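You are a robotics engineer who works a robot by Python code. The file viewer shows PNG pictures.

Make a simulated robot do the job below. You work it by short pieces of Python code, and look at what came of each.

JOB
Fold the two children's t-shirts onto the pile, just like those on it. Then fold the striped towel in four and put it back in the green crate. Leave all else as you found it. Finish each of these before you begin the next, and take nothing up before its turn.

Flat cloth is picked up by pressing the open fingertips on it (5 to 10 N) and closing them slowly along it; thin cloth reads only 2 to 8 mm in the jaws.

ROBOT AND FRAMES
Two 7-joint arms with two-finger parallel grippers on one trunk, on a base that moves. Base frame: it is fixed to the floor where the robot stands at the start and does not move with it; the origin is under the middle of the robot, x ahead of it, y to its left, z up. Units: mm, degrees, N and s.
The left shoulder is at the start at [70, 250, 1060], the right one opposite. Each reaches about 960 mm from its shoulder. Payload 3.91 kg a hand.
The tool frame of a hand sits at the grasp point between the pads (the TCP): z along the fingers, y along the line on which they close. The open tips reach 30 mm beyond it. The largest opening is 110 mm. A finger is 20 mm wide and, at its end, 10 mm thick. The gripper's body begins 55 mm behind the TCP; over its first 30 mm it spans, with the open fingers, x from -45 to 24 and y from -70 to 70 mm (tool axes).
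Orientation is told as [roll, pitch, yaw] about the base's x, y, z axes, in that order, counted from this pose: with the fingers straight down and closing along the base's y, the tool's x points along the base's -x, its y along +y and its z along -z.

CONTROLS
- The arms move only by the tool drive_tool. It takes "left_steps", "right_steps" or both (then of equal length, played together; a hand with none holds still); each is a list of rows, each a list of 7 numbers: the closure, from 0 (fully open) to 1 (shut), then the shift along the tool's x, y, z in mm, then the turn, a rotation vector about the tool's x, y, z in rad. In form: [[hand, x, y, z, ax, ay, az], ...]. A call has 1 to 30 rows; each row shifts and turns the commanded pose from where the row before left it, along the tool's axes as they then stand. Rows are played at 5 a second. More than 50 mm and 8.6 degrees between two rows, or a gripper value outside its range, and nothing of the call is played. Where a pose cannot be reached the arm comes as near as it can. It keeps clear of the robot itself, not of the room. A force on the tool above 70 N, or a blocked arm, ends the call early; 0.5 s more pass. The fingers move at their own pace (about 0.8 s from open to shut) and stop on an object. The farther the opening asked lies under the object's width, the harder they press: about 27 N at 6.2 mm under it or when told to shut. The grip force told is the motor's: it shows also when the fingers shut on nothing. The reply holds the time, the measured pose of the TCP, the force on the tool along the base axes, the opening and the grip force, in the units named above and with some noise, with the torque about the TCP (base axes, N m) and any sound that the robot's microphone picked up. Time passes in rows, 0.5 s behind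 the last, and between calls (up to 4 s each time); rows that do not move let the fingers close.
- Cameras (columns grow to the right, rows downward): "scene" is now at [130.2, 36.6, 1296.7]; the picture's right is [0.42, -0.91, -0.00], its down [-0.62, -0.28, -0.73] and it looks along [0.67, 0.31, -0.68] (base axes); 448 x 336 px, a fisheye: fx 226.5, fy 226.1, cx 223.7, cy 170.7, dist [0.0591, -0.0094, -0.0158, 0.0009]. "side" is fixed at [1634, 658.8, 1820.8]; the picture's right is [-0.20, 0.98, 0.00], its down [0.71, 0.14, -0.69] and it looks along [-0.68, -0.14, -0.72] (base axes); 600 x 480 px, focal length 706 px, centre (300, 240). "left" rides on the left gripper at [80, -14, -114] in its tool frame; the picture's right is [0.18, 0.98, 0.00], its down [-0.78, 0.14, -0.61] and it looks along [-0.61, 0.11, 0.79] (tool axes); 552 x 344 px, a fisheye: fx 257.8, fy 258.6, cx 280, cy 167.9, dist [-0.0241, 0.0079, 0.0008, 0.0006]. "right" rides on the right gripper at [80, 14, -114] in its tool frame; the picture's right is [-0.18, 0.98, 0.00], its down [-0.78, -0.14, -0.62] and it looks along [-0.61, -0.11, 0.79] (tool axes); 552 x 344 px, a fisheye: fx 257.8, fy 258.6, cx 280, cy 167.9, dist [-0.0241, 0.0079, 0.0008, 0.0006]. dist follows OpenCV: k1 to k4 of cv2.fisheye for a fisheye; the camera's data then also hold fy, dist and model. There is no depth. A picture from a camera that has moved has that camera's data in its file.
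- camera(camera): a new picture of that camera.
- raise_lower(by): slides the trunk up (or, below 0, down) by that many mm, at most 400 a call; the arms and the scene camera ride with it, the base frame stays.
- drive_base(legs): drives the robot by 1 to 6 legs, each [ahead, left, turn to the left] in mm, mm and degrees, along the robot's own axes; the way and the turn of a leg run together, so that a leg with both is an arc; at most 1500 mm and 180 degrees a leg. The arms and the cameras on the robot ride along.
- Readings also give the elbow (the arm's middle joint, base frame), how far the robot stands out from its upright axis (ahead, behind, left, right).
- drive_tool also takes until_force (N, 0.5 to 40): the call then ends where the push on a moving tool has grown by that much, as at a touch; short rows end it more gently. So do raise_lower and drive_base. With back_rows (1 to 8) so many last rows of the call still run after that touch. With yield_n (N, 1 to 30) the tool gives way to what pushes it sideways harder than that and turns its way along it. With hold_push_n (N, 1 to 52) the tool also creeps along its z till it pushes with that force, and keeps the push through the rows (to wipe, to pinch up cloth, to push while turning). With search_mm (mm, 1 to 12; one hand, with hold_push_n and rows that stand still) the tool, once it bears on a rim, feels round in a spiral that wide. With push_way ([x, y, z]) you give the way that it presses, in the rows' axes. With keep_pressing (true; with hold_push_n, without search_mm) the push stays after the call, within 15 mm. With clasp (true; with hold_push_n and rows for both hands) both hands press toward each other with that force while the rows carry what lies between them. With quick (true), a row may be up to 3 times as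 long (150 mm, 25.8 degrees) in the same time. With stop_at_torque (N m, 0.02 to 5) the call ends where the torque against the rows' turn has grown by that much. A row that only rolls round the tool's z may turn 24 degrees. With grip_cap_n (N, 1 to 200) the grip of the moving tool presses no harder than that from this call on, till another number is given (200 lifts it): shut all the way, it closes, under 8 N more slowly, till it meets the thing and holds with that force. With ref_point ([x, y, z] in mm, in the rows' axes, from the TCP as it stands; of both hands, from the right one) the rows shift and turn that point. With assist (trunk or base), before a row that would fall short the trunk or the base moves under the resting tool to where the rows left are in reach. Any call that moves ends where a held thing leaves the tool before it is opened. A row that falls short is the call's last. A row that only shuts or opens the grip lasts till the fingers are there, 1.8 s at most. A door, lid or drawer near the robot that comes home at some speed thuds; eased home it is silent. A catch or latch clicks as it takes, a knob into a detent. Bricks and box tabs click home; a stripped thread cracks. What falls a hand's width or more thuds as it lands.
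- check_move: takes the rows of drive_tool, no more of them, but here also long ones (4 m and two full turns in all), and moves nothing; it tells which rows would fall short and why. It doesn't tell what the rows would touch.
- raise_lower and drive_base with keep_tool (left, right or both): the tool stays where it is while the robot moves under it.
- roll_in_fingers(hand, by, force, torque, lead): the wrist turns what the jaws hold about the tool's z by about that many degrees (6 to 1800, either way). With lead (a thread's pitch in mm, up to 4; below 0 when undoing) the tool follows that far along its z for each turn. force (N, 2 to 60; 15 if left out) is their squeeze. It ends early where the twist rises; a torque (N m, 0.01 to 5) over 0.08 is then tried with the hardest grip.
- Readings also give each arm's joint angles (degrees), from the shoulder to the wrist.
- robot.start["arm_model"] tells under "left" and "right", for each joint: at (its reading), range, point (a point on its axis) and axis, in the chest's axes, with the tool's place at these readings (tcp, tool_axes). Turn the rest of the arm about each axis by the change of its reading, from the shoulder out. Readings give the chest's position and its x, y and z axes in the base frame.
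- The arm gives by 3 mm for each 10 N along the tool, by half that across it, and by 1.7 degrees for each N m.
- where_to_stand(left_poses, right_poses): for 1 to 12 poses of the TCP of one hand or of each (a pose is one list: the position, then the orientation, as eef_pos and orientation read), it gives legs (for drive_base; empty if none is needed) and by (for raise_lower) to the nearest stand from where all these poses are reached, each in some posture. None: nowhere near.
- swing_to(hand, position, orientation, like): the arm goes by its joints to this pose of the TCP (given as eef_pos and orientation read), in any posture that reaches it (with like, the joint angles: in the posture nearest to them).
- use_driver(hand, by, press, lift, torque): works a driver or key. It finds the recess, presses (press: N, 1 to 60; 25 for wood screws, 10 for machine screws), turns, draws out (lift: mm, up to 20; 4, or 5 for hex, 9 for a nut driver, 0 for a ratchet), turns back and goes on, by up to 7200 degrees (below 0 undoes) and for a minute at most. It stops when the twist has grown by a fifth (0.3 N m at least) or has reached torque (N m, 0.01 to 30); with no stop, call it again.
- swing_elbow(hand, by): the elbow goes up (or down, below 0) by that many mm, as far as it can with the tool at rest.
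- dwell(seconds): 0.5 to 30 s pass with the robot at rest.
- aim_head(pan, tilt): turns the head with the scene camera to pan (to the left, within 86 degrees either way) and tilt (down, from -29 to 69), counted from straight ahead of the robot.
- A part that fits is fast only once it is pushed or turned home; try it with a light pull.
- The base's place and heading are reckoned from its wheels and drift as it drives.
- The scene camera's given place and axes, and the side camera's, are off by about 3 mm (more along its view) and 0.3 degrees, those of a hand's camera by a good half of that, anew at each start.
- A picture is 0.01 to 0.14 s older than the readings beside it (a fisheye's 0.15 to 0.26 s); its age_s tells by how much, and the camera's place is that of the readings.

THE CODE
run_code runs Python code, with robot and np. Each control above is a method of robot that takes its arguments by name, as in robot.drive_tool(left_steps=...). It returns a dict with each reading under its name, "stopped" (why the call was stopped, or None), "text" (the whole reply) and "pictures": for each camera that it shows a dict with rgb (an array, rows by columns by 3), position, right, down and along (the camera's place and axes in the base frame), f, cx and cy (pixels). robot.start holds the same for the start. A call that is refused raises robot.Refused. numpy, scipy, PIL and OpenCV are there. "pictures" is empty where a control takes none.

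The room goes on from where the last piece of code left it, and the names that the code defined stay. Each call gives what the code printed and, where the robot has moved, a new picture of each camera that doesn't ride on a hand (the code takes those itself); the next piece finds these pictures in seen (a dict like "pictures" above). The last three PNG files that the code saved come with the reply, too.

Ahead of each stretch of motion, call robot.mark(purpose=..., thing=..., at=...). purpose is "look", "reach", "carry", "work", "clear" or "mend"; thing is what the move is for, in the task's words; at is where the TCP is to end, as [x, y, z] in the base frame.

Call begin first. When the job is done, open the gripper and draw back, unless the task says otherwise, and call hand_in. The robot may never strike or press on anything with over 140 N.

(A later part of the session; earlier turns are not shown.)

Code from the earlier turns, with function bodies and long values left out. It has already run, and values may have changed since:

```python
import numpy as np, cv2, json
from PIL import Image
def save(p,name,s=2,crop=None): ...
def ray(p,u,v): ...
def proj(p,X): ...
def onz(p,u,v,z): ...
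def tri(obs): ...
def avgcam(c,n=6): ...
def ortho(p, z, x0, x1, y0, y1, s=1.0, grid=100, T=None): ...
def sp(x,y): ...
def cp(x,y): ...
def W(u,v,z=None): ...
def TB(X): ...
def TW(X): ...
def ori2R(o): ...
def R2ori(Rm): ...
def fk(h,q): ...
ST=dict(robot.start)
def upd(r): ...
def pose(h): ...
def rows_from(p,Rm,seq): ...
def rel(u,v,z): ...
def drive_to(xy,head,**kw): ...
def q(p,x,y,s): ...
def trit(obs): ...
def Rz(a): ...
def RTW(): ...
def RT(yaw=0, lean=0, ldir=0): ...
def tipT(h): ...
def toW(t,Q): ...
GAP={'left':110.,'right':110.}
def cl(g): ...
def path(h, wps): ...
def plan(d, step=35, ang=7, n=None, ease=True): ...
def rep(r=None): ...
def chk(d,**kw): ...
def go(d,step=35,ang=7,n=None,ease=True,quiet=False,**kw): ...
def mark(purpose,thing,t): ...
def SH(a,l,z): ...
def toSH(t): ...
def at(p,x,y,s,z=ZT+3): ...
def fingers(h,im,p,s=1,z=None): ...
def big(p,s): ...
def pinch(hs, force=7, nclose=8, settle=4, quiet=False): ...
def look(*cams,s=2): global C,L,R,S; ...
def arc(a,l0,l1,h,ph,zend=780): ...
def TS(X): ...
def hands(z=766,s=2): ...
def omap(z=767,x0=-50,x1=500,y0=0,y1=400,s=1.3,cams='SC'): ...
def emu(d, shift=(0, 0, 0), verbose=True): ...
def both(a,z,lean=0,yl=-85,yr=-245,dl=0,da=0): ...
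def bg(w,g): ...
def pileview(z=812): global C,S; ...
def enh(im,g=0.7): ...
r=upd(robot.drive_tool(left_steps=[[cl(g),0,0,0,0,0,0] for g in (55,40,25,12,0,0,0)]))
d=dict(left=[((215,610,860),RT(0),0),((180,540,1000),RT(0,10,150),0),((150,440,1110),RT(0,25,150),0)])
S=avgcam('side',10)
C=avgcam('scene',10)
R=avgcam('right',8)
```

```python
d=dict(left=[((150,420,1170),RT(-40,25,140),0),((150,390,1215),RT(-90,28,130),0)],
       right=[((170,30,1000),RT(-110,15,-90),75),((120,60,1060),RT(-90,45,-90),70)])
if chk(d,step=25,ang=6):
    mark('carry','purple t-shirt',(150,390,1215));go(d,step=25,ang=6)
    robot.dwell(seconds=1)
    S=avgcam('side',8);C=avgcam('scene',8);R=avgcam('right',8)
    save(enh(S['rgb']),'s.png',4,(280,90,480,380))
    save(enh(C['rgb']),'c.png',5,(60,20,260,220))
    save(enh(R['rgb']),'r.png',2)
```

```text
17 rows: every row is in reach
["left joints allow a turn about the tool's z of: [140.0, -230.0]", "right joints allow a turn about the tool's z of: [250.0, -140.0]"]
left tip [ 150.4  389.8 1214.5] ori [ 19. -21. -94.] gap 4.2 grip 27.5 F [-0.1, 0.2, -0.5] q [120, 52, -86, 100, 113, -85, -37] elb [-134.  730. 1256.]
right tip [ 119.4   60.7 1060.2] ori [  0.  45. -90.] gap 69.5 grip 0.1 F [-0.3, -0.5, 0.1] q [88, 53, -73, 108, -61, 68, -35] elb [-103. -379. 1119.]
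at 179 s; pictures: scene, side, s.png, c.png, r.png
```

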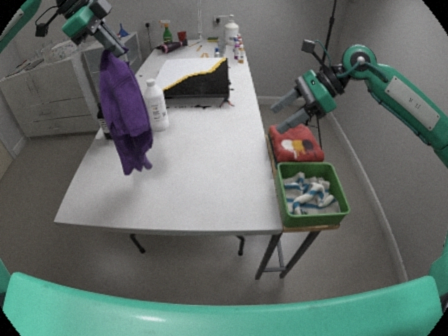

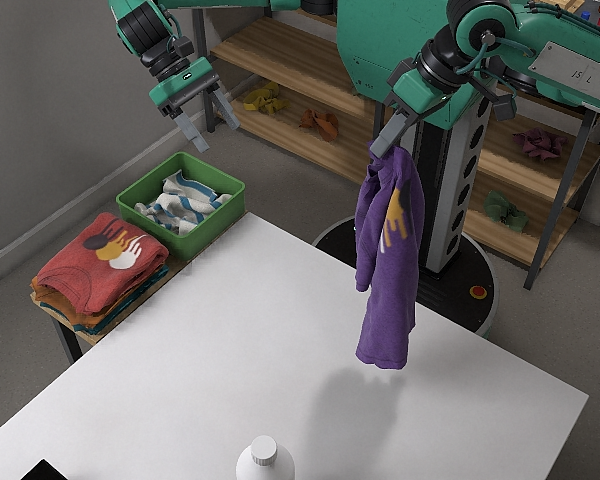

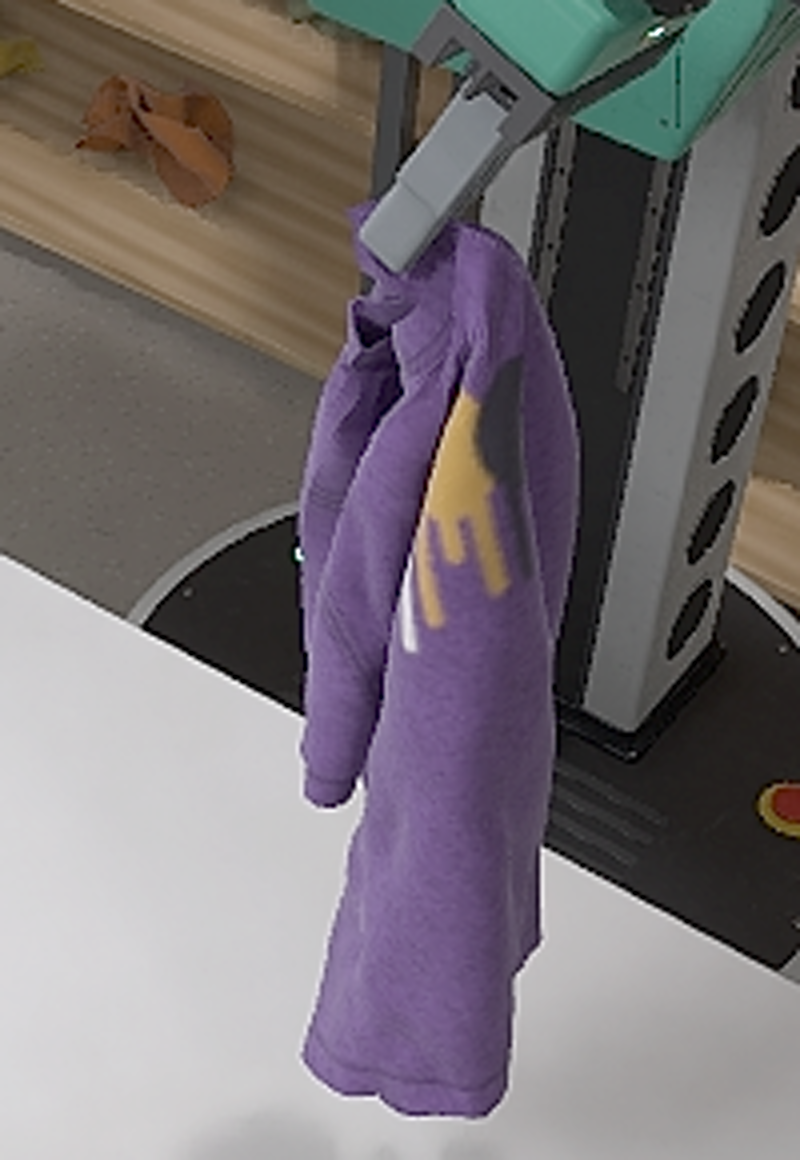

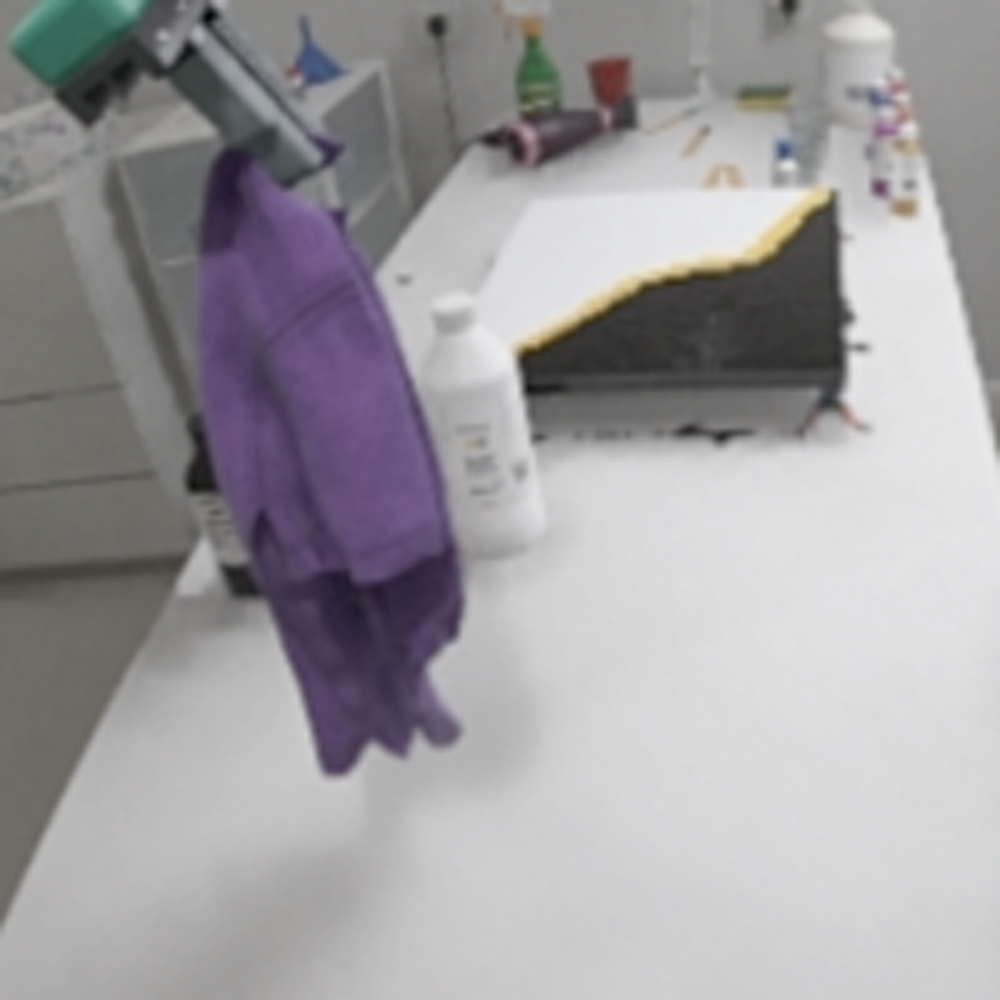

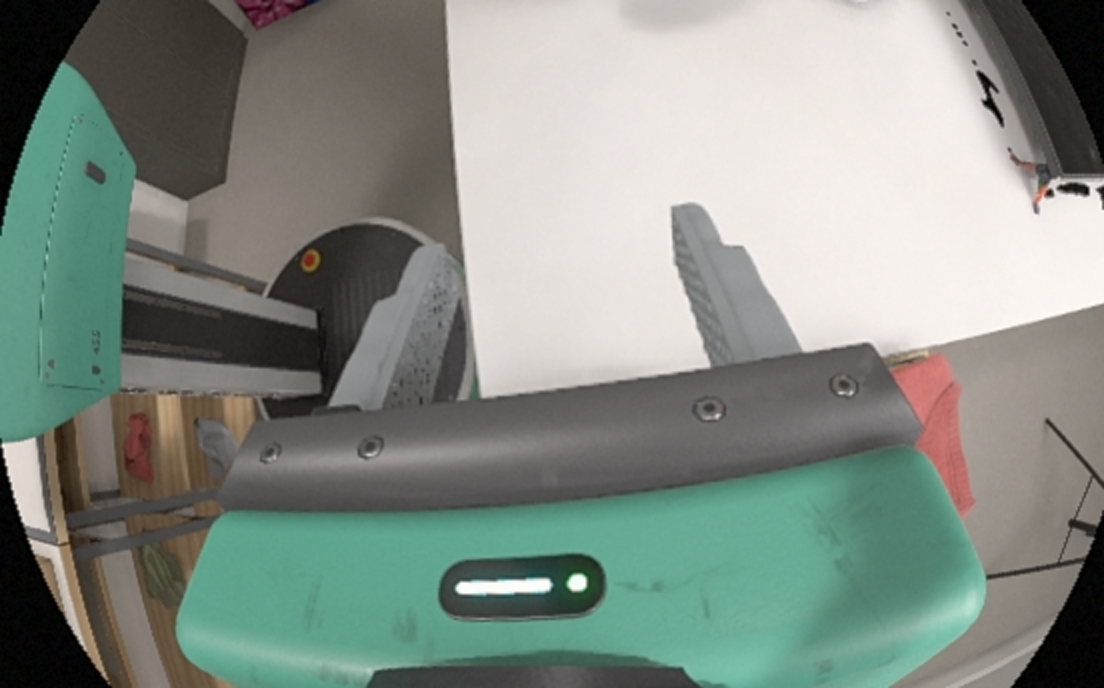

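```python
def cr(p,off,s,x,y): return (p,off[0]+(x+.5)/s-.5,off[1]+(y+.5)/s-.5)
print('R cuff',trit([cr(S,(280,90),4,328,805),cr(C,(60,20),5,448,640)]))
print('hem',trit([cr(S,(280,90),4,305,1058),cr(C,(60,20),5,445,742)]))
d=dict(right=[((140,140,1085),RT(-90,68,-90),66),((150,240,1090),RT(-90,85,-90),60)])
if chk(d,step=25,ang=6):
    mark('reach','purple t-shirt',(150,340,1060));go(d,step=25,ang=6)
    S=avgcam('side',8);C=avgcam('scene',8);R=avgcam('right',8)
    save(enh(S['rgb']),'s.png',5,(280,110,450,380))
    save(enh(C['rgb']),'c.png',6,(80,20,240,190))
    save(enh(R['rgb']),'r.png',3,(100,0,460,230))
```

```text
R cuff (array([163.8, 391. , 932.3]), [[-0.6, -0.1], [-0.3, 0.1]])
hem (array([197.1, 420.8, 815.2]), [[4.7, 0.7], [2.3, -0.9]])
9 rows: every row is in reach
["right joints allow a turn about the tool's z of: [310.0, -130.0]"]
left tip [ 150.1  390.6 1214.3] ori [ 19. -21. -94.] gap 4.2 grip 27.0 F [0.0, -0.1, -0.4] q [122, 52, -88, 100, 114, -85, -37] elb [-136.  730. 1259.]
right tip [ 150.5  241.  1090. ] ori [ -2.  85. -92.] gap 59.7 grip 0.0 F [-0.2, -0.5, 0.3] q [69, 34, -63, 102, -51, 36, -51] elb [ -38. -282. 1006.]
at 181 s; pictures: scene, side, s.png, c.png, r.png
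```

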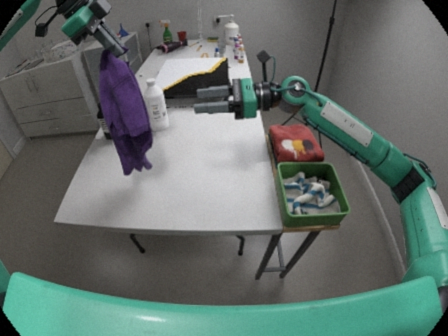

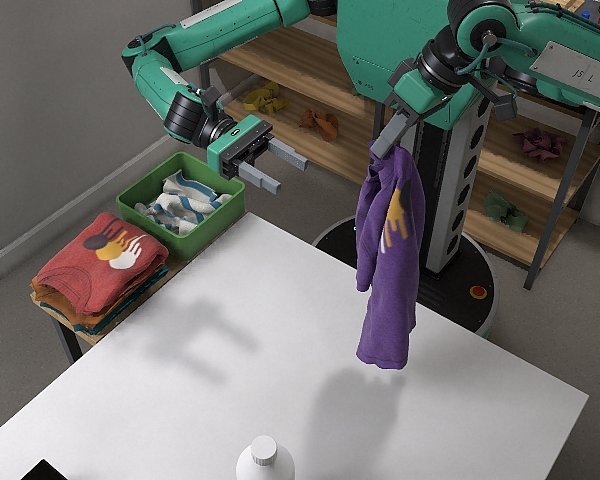

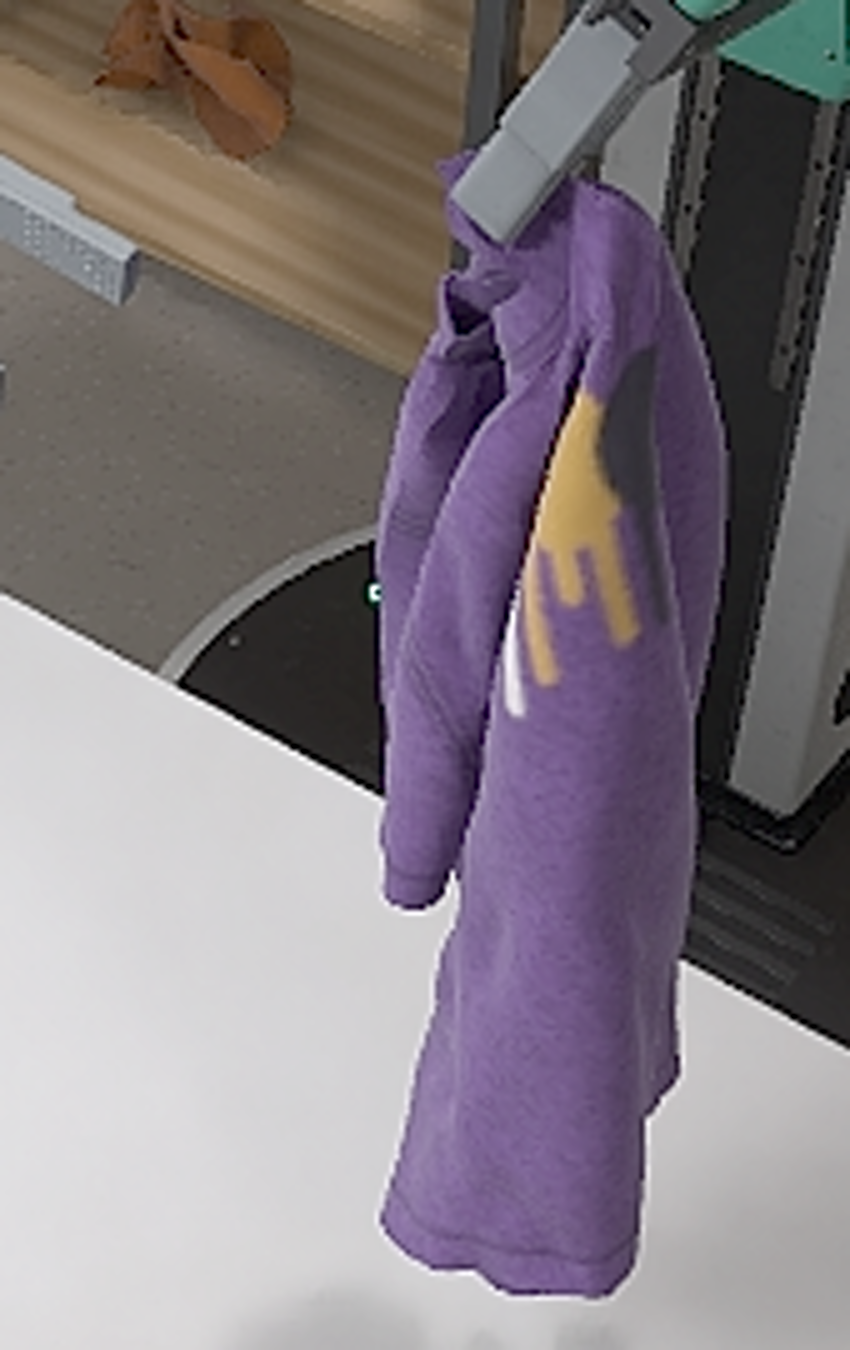

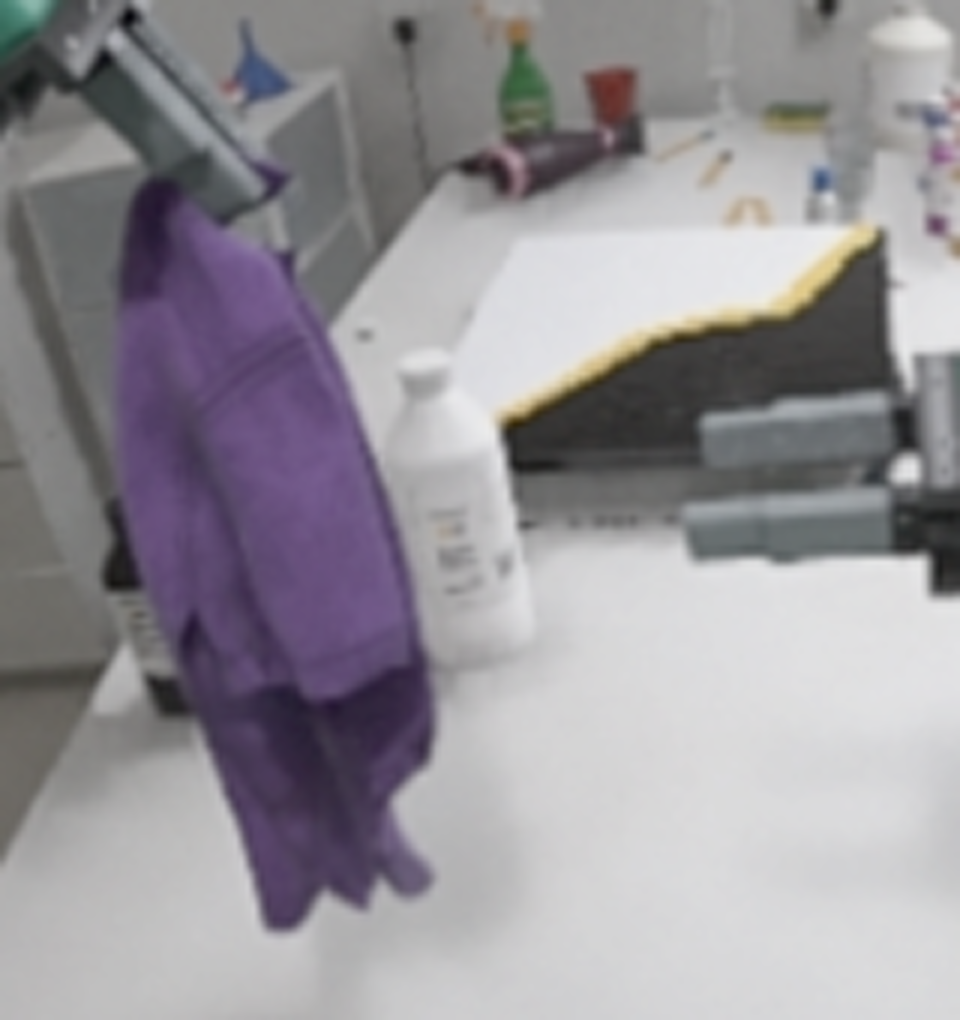

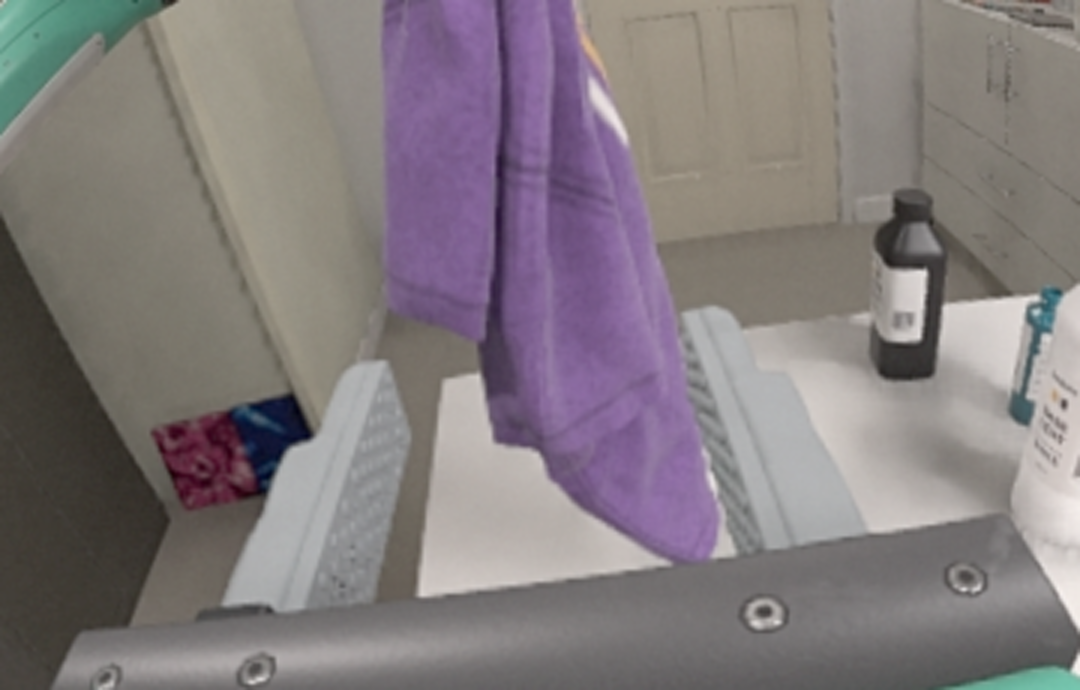

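```python
rr=lambda x,y:cr(R,(100,0),3,x,y); ss=lambda x,y:cr(S,(280,110),5,x,y); cc=lambda x,y:cr(C,(80,20),6,x,y)
print('R shoulder',trit([rr(530,170),ss(392,520)]))
print('R shoulder seam 2',trit([rr(612,200),ss(410,655)]))
print('R sleeve tip',trit([rr(555,462),cc(432,755)]))
print('R cuff front',trit([rr(680,400),ss(400,905)]))
print('L cuff tip',trit([rr(485,342),cc(410,668)]))
print('L cuff other',trit([rr(392,310),cc(310,700)]))
```

```text
R shoulder (array([ 153.4,  370.4, 1093.2]), [[4.2, 2.2], [2.0, -2.8]])
R shoulder seam 2 (array([ 179.6,  394.5, 1068.9]), [[2.0, 1.1], [1.2, -1.4]])
R sleeve tip (array([135.5, 368.3, 964.6]), [[0.1, -0.6], [0.2, 0.2]])
R cuff front (array([193.3, 401.7, 965.5]), [[-2.3, -1.3], [-2.0, 1.4]])
L cuff tip (array([ 118.3,  361. , 1030.8]), [[-0.6, 2.7], [-0.8, -1.1]])
L cuff other (array([  80.7,  386.6, 1043.1]), [[-0.0, -0.0], [-0.0, 0.0]])
at 181 s; pictures: none, as the robot has not moved
```

```python
d=dict(right=[((147,343,1096),RT(-90,88,-90),32)])
if chk(d,step=22,ang=6):
    go(d,step=22,ang=6)
    S=avgcam('side',8);C=avgcam('scene',8);R=avgcam('right',8)
    save(enh(S['rgb']),'s.png',7,(310,130,440,290))
    save(enh(C['rgb']),'c.png',8,(90,30,200,150))
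    save(enh(R['rgb']),'r.png',4,(150,0,410,200))
```

```text
6 rows: every row is in reach
["right joints allow a turn about the tool's z of: [310.0, -130.0]"]
left tip [ 149.9  391.3 1214.1] ori [ 19. -21. -94.] gap 4.2 grip 27.0 F [-0.1, -0.1, -0.1] q [122, 52, -88, 100, 114, -85, -37] elb [-136.  730. 1259.]
right tip [ 146.6  342.2 1096.6] ori [ -3.  88. -93.] gap 31.5 grip 0.1 F [-0.4, -0.7, 0.3] q [72, 22, -68, 98, -56, 27, -47] elb [   0. -206. 1008.]
at 183 s; pictures: scene, side, s.png, c.png, r.png
```

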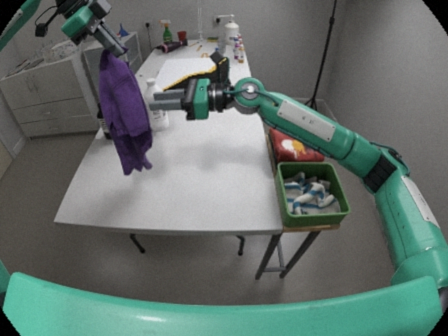

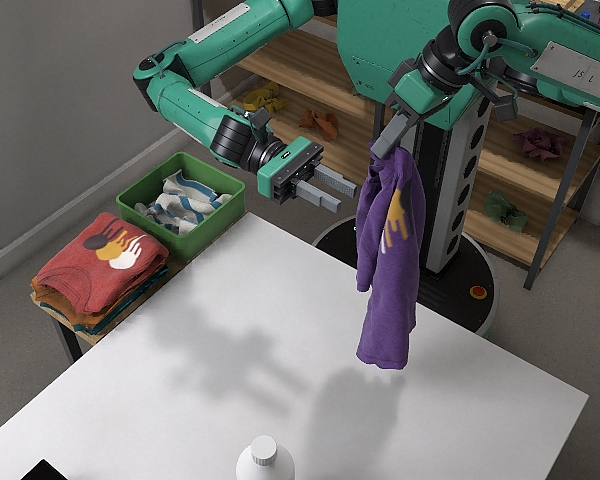

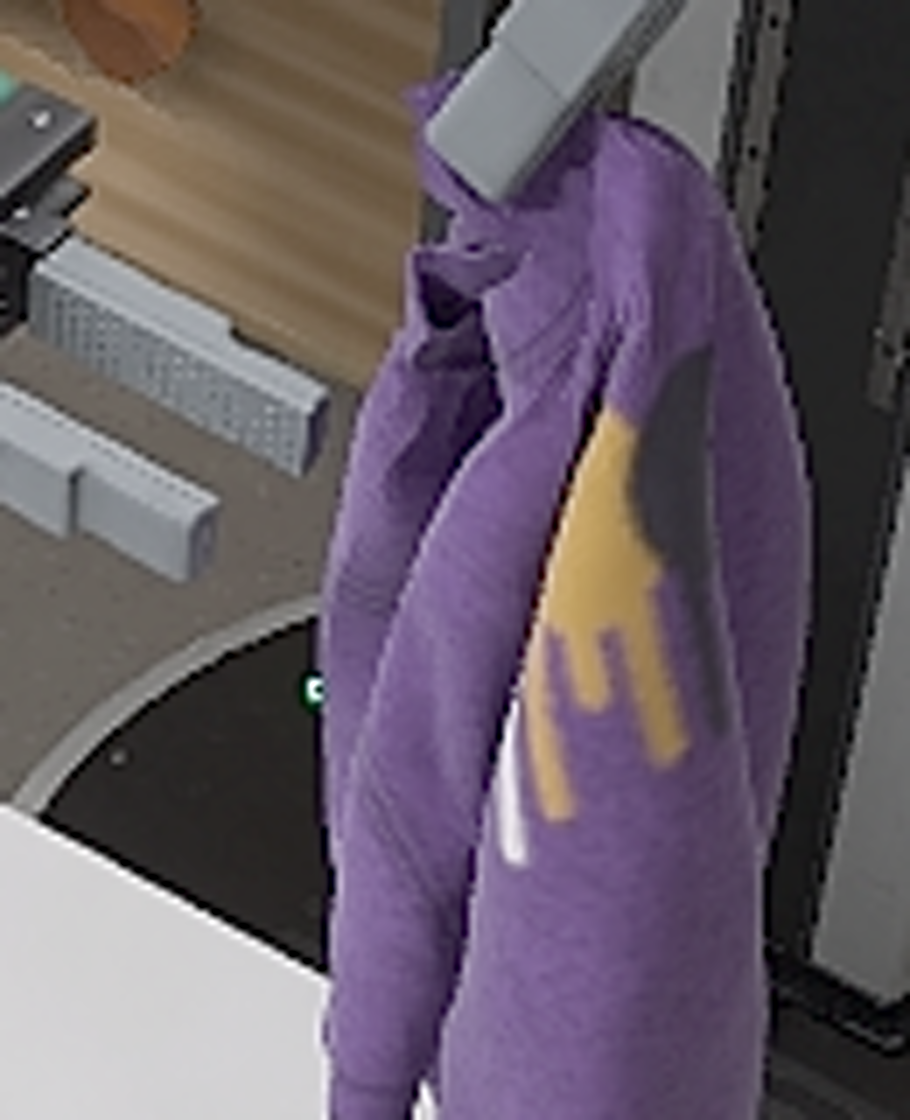

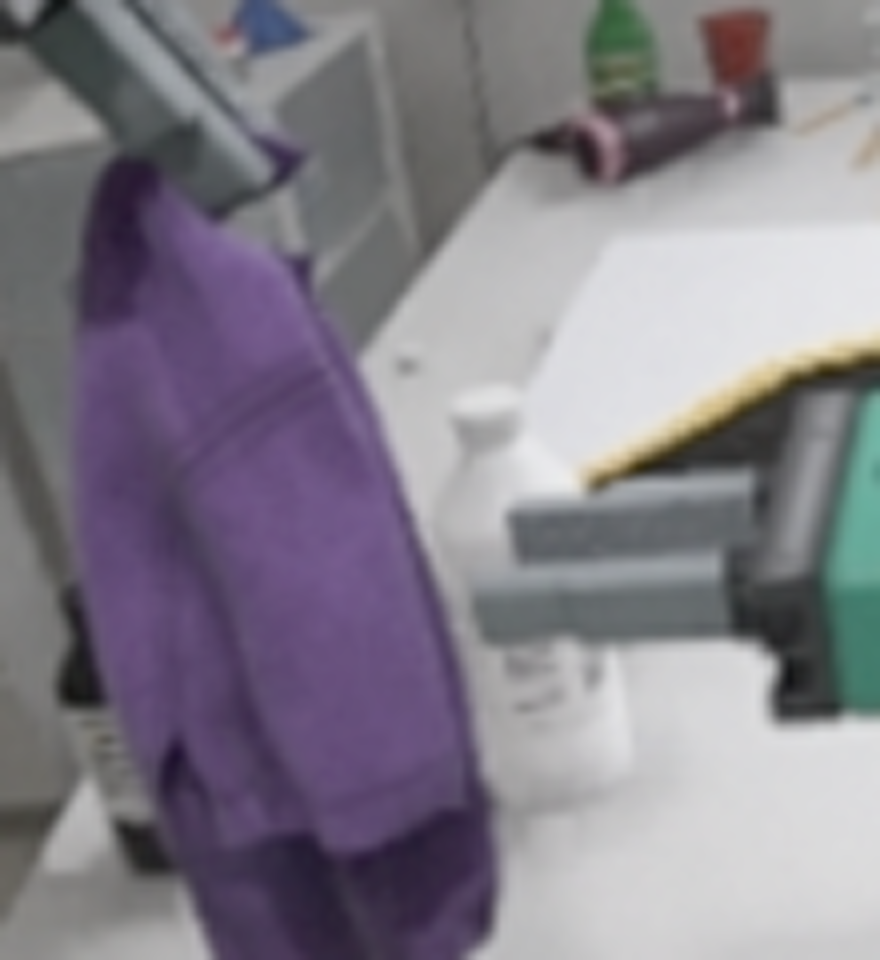

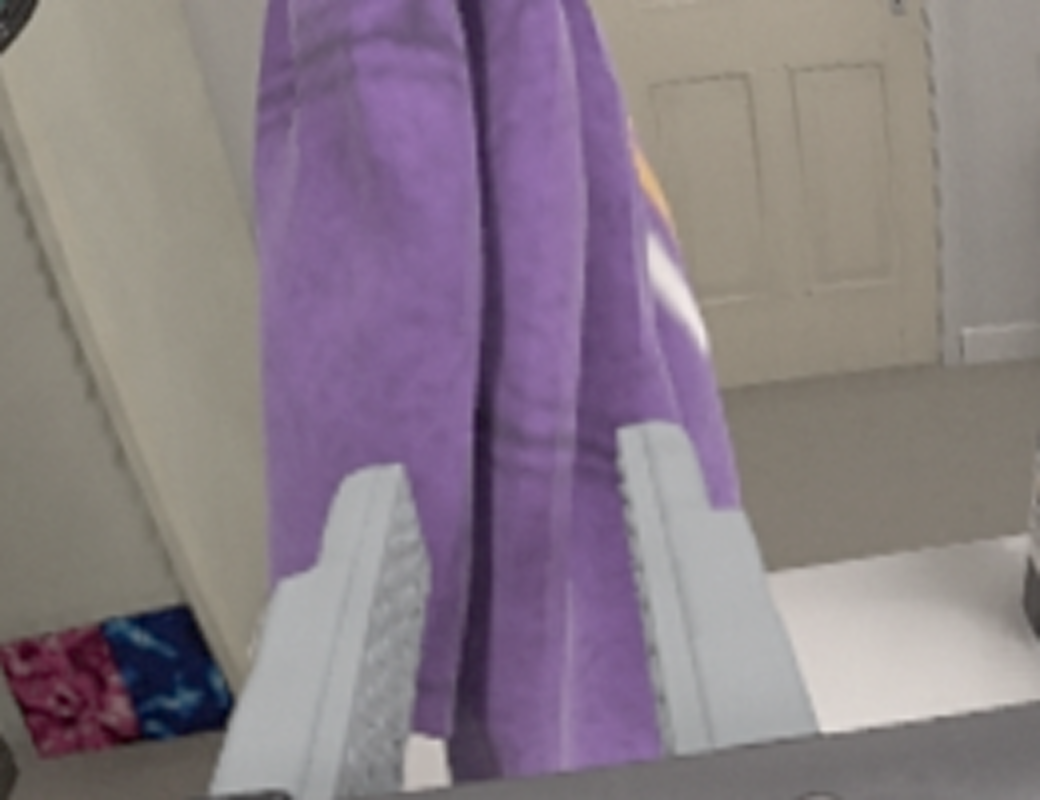

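```python
rr=lambda x,y:cr(R,(150,0),4,x,y); ss=lambda x,y:cr(S,(310,130),7,x,y)
def onv(o,v):
    p,x,y=o;d=ray(p,x,y);P=TB(p['position']);D=RTW().T@d;return (P+D*(v-P[1])/D[1]).round(1)
print(trit([rr(565,455),ss(335,595)]))
for n,x,y in [('Lsleeve edge',474,445),('ridge near',495,445),('ridge crease',570,455),('pad near',415,520),('pad far',625,480)]:
    print(n,[onv(rr(x,y),v).tolist() for v in (342,362,372,385)])
```

```text
(array([ 156.3,  370. , 1090.1]), [[3.1, 1.8], [1.2, -1.3]])
Lsleeve edge [[142.0, 342.0, 1111.2], [139.2, 362.0, 1101.2], [137.8, 372.0, 1096.1], [136.0, 385.0, 1089.6]]
ridge near [[145.2, 342.0, 1110.6], [142.8, 362.0, 1100.5], [141.7, 372.0, 1095.4], [140.1, 385.0, 1088.8]]
ridge crease [[156.2, 342.0, 1106.8], [155.4, 362.0, 1096.1], [155.0, 372.0, 1090.8], [154.5, 385.0, 1083.9]]
pad near [[129.9, 342.0, 1099.7], [125.4, 362.0, 1088.1], [123.1, 372.0, 1082.2], [120.2, 385.0, 1074.6]]
pad far [[164.1, 342.0, 1100.9], [164.4, 362.0, 1089.4], [164.5, 372.0, 1083.7], [164.7, 385.0, 1076.2]]
at 183 s; pictures: none, as the robot has not moved
```

```python
go(dict(right=[((166,358,1093),RT(-90,88,-90),30),((164,367,1092),RT(-90,88,-90),30),((152,372,1092),RT(-90,88,-90),30),((151,392,1092),RT(-90,88,-90),30)]),step=9,ang=6,quiet=True)
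S=avgcam('side',8);C=avgcam('scene',8);R=avgcam('right',8)
save(enh(S['rgb']),'s.png',7,(310,130,440,290))
save(enh(C['rgb']),'c.png',8,(90,30,200,150))
save(enh(R['rgb']),'r.png',4,(150,0,410,200))
```

```text
at 186 s; pictures: scene, side, s.png, c.png, r.png
```

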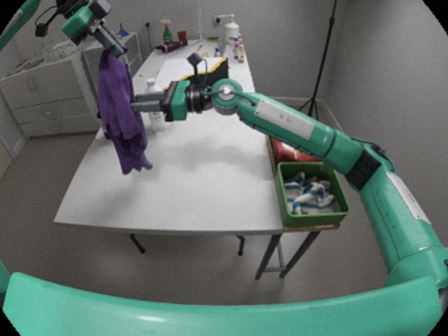

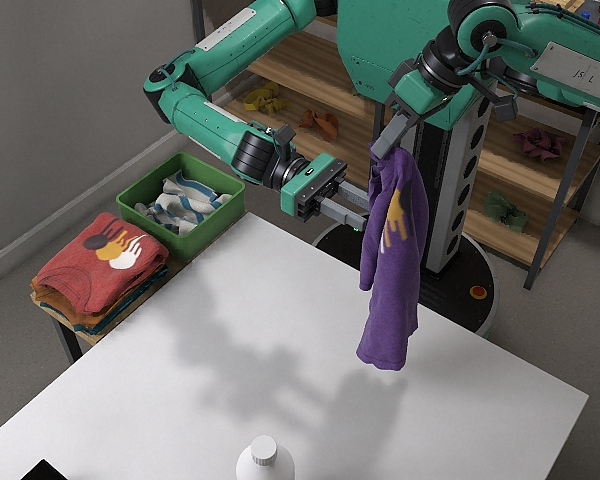

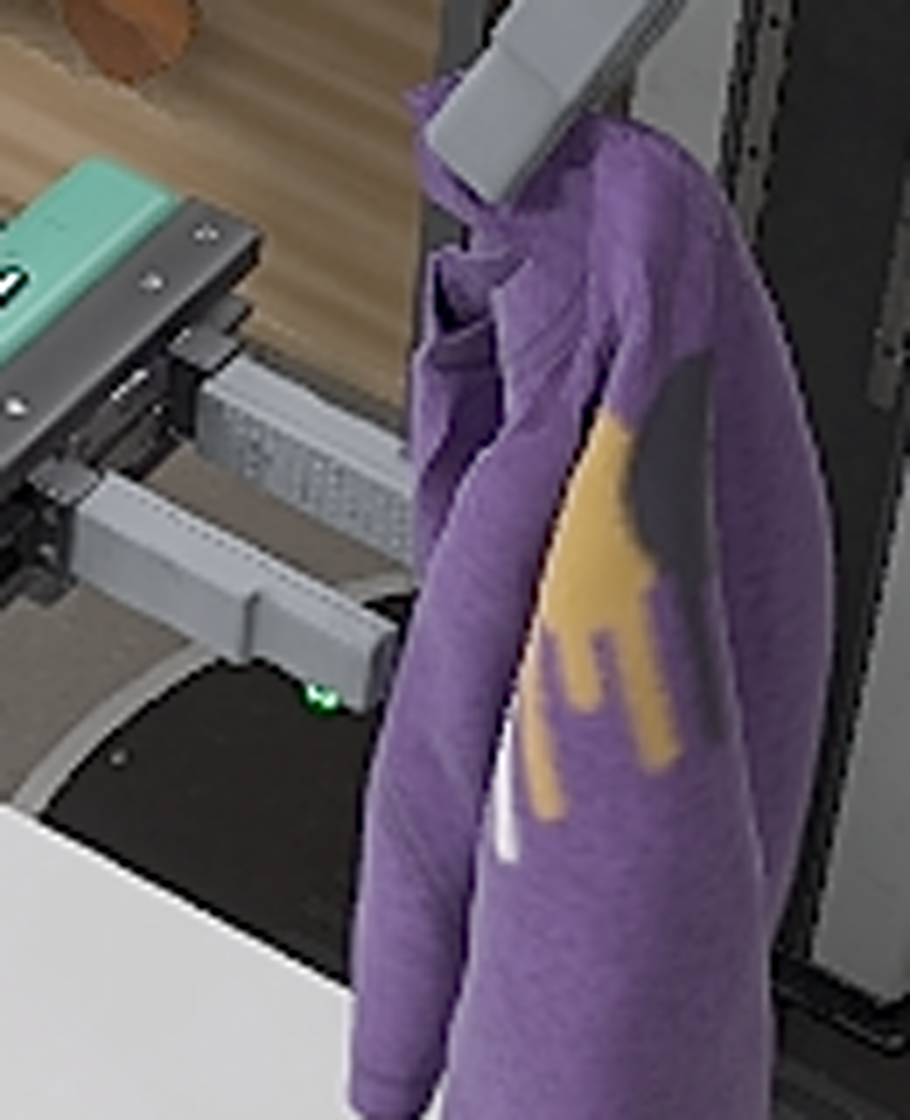

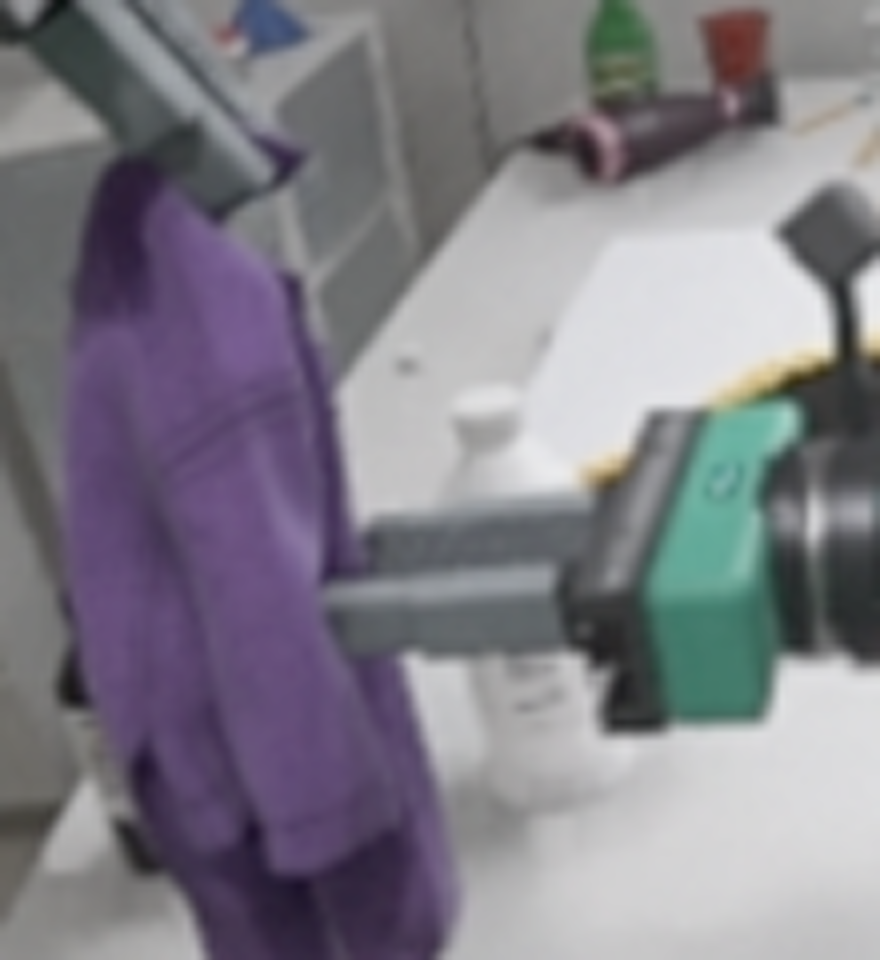

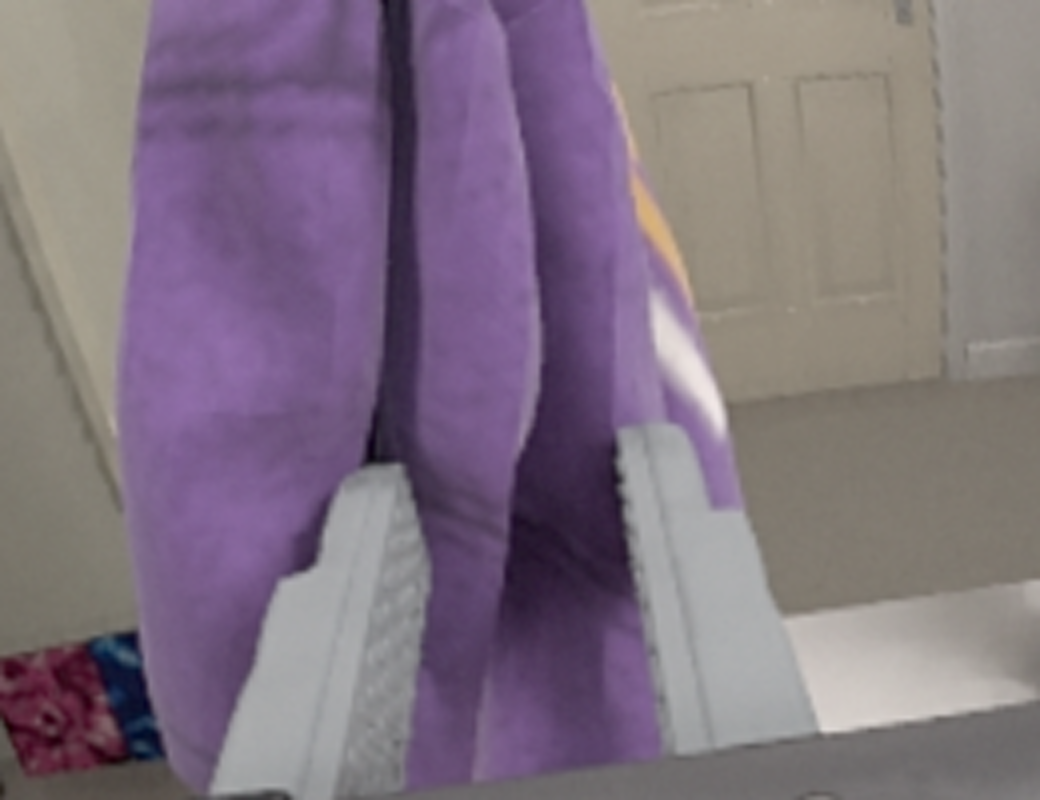

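```python
def onu(o,u):
    p,x,y=o;d=ray(p,x,y);P=TB(p['position']);D=RTW().T@d;return (P+D*(u-P[0])/D[0]).round(1)
print('silhouette',onu(ss(413,540),150),onu(ss(412,580),150),'far fingertip',onu(ss(385,665),171))
print(trit([rr(505,520),ss(408,610)]))
print(tipT('right')[0])
```

```text
silhouette [ 150.   382.2 1105.7] [ 150.   382.9 1094.5] far fingertip [ 171.   390.2 1090.1]
(array([ 151.9,  386.1, 1092.4]), [[4.8, 2.7], [1.5, -1.7]])
[ 151.47124003  391.63896775 1091.62048927]
at 186 s; pictures: none, as the robot has not moved
```

```python
go(dict(right=[((150,398,1092),RT(-90,88,-90),24),((148,403,1092),RT(-90,88,-90),0)]),n=6,ease=False,quiet=True)
r=upd(robot.drive_tool(right_steps=[[1,0,0,0,0,0,0]]*2));rep(r)
if ST['right_finger_gap']>1:
    mark('work','purple t-shirt',(150,300,1150))
    go(dict(right=[((150,350,1105),RT(-90,80,-90),0),((150,310,1140),RT(-90,62,-90),0)]),step=20,ang=6)
S=avgcam('side',8);C=avgcam('scene',8);R=avgcam('right',8)
save(enh(S['rgb']),'s.png',5,(270,100,450,380))
save(enh(C['rgb']),'c.png',6,(80,20,240,190))
save(enh(R['rgb']),'r.png',3,(100,0,460,230))
```

```text
["right joints allow a turn about the tool's z of: [320.0, -130.0]"]
left tip [ 150.2  391.5 1213.9] ori [ 19. -21. -94.] gap 4.2 grip 27.2 F [0.0, 0.0, -0.4] q [122, 52, -88, 100, 114, -85, -37] elb [-136.  730. 1259.]
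right tip [ 147.8  403.4 1091.6] ori [ -4.  88. -94.] gap 2.3 grip 27.0 F [-0.2, -0.4, 0.3] q [74, 15, -72, 92, -59, 23, -45] elb [  18. -156. 1017.]
["right joints allow a turn about the tool's z of: [280.0, -150.0]"]
left tip [ 150.2  391.3 1213.9] ori [ 19. -21. -94.] gap 4.2 grip 26.7 F [0.1, -0.1, -0.2] q [122, 52, -88, 100, 114, -85, -37] elb [-137.  731. 1259.]
right tip [ 150.1  309.8 1139.9] ori [ -0.  62. -91.] gap 2.3 grip 26.4 F [0.0, -0.3, 0.3] q [97, 25, -81, 95, -58, 44, -27] elb [   9. -222. 1169.]
at 191 s; pictures: scene, side, s.png, c.png, r.png
```

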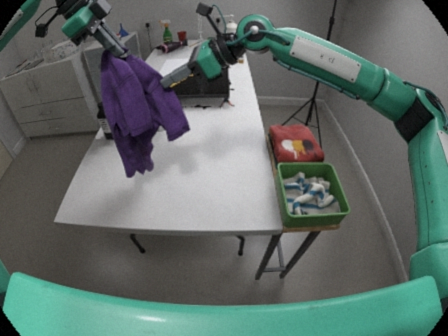

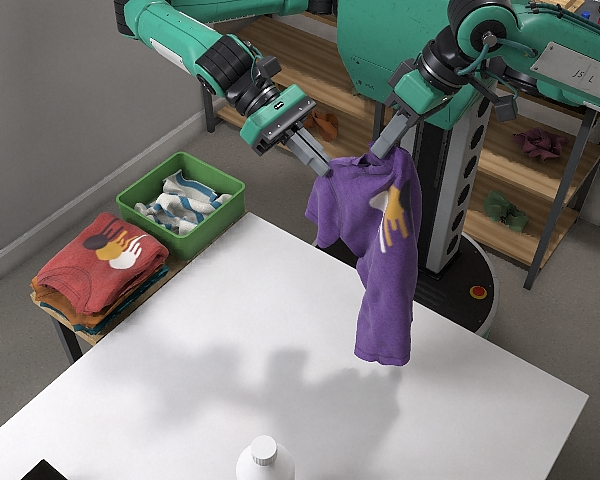

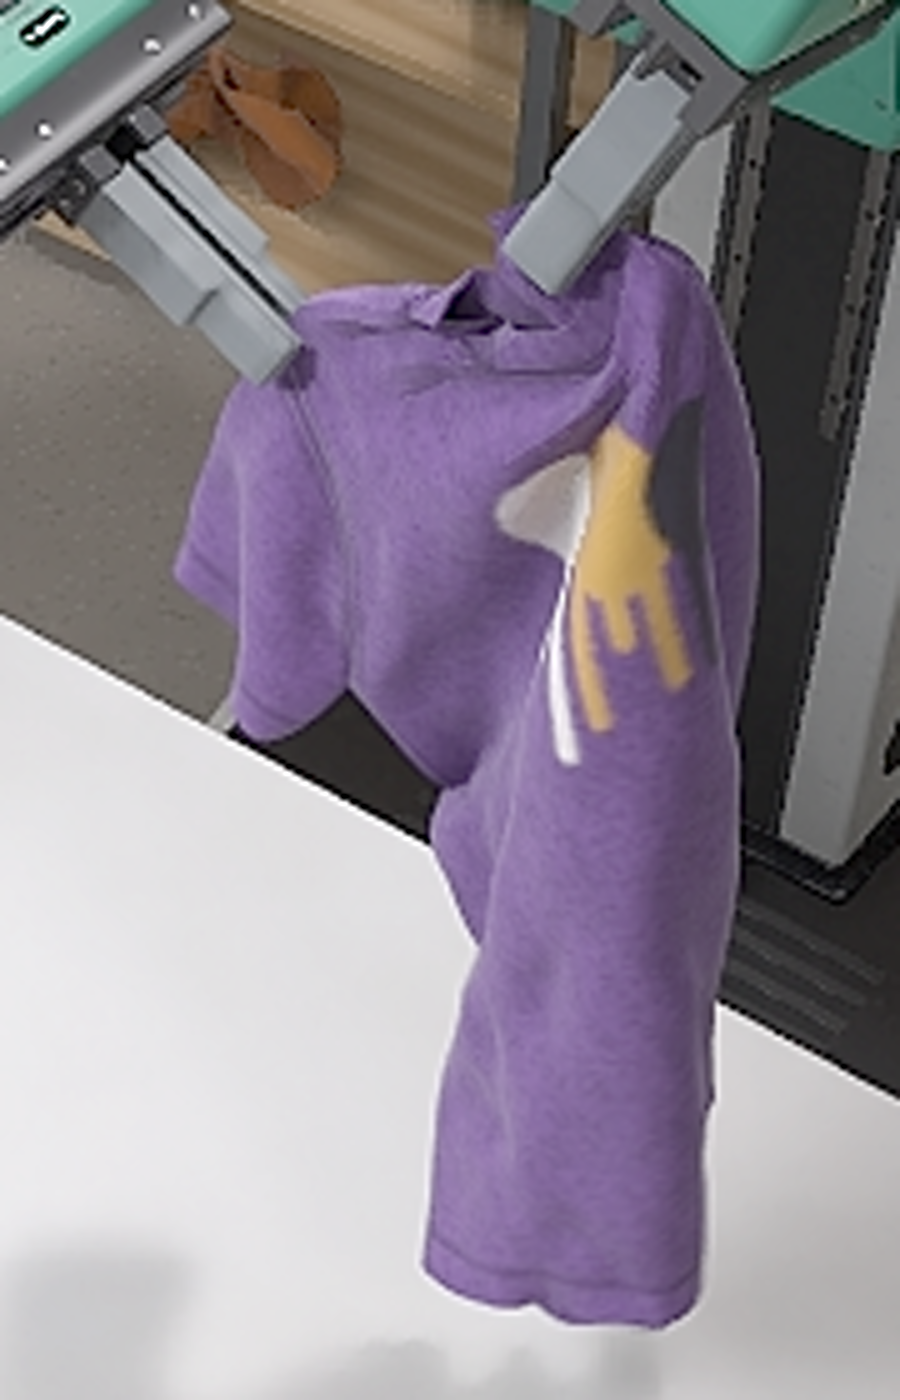

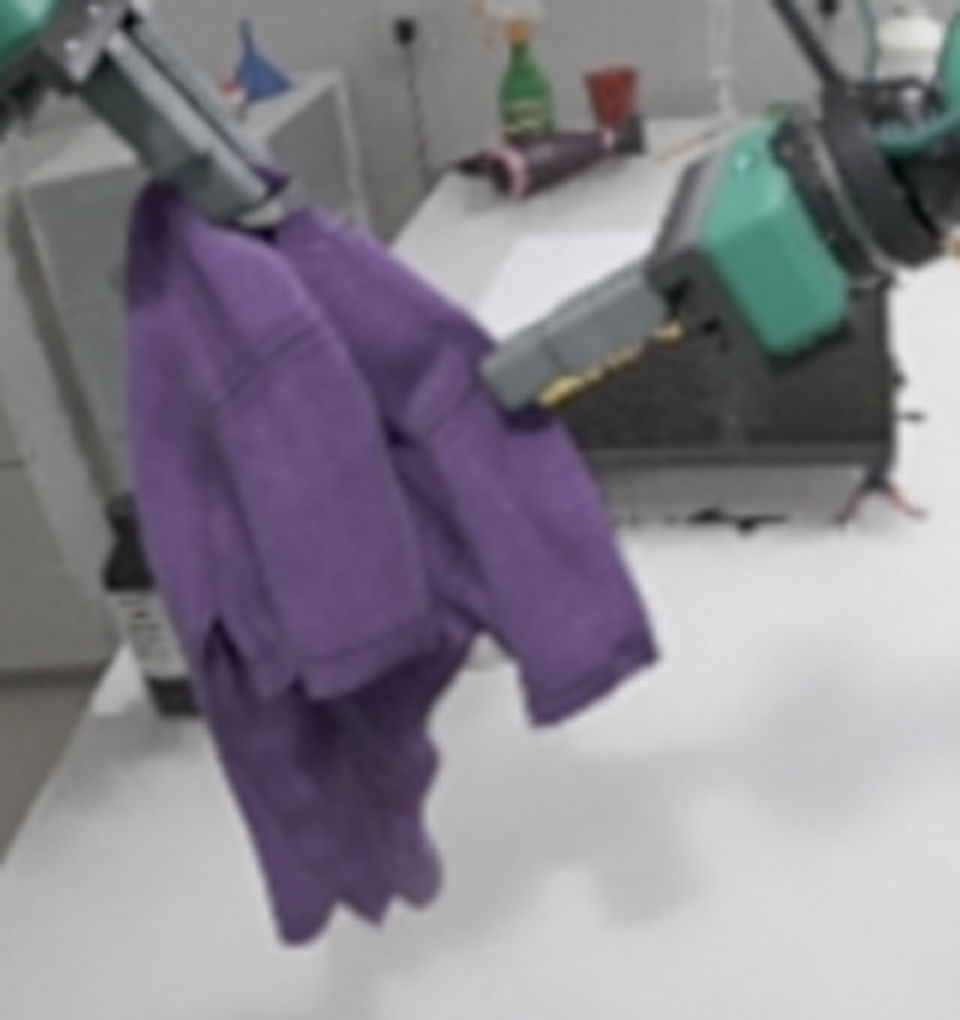

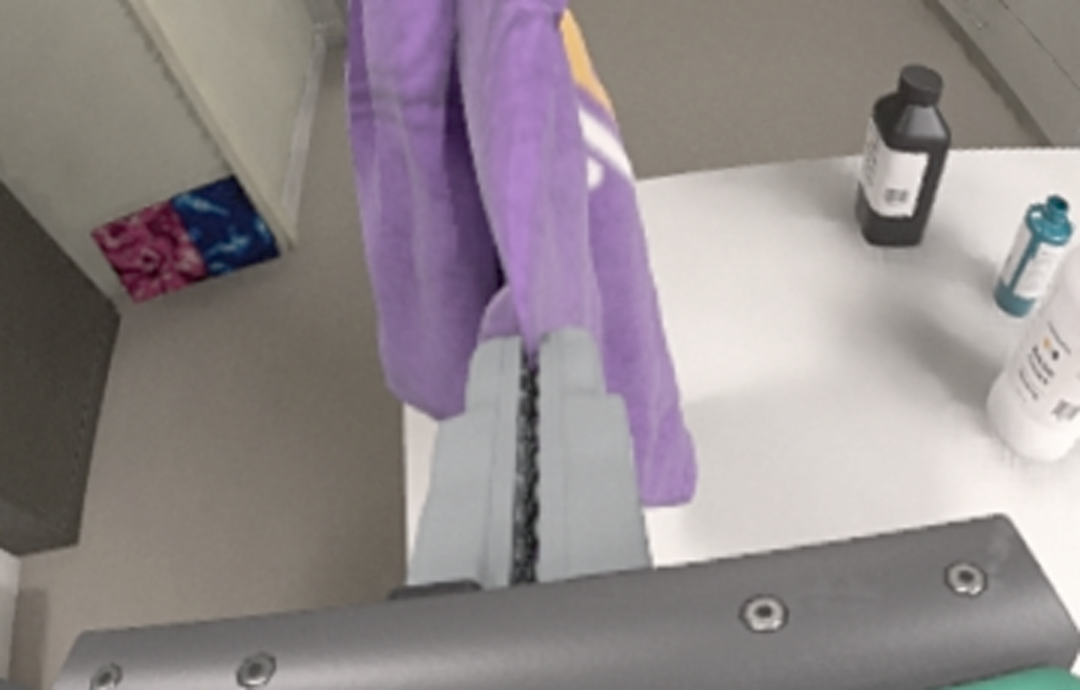

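```python
d=dict(left=[((145,405,1165),RT(-90,45,110),0),((140,395,1110),RT(-90,62,95),0),((140,398,1105),RT(-90,64,95),45),((135,480,1070),RT(-90,75,90),55),((130,520,1030),RT(-90,85,90),55)],
       right=[((150,315,1185),RT(-90,52,-90),0),((150,320,1230),RT(-90,45,-90),0),((150,320,1232),RT(-90,45,-90),0),((150,320,1240),RT(-90,45,-90),0),((150,320,1245),RT(-90,45,-90),0)])
if chk(d,step=20,ang=6):
    mark('work','purple t-shirt',(130,520,1030));go(d,step=20,ang=6)
    robot.dwell(seconds=1)
    S=avgcam('side',8);C=avgcam('scene',8);L=avgcam('left',8)
    save(enh(S['rgb']),'s.png',5,(270,100,450,380))
    save(enh(C['rgb']),'c.png',6,(80,20,240,190))
    save(enh(L['rgb'])[::-1,::-1].copy(),'l.png',2)
```

```text
19 rows: every row is in reach
["left joints allow a turn about the tool's z of: [120.0, -260.0]", "right joints allow a turn about the tool's z of: [240.0, -150.0]"]
left tip [ 130.9  519.8 1030.9] ori [  1. -85. -91.] gap 55.1 grip 0.0 F [0.2, 0.3, 0.3] q [56, 72, -55, 88, 164, -77, -88] elb [-237.  803. 1050.]
right tip [ 149.8  319.5 1245.7] ori [  1.  45. -89.] gap 2.3 grip 27.3 F [-0.1, -0.7, -0.5] q [113, 15, -80, 78, -54, 67, -22] elb [  -0. -155. 1277.]
at 200 s; pictures: scene, side, s.png, c.png, l.png
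```

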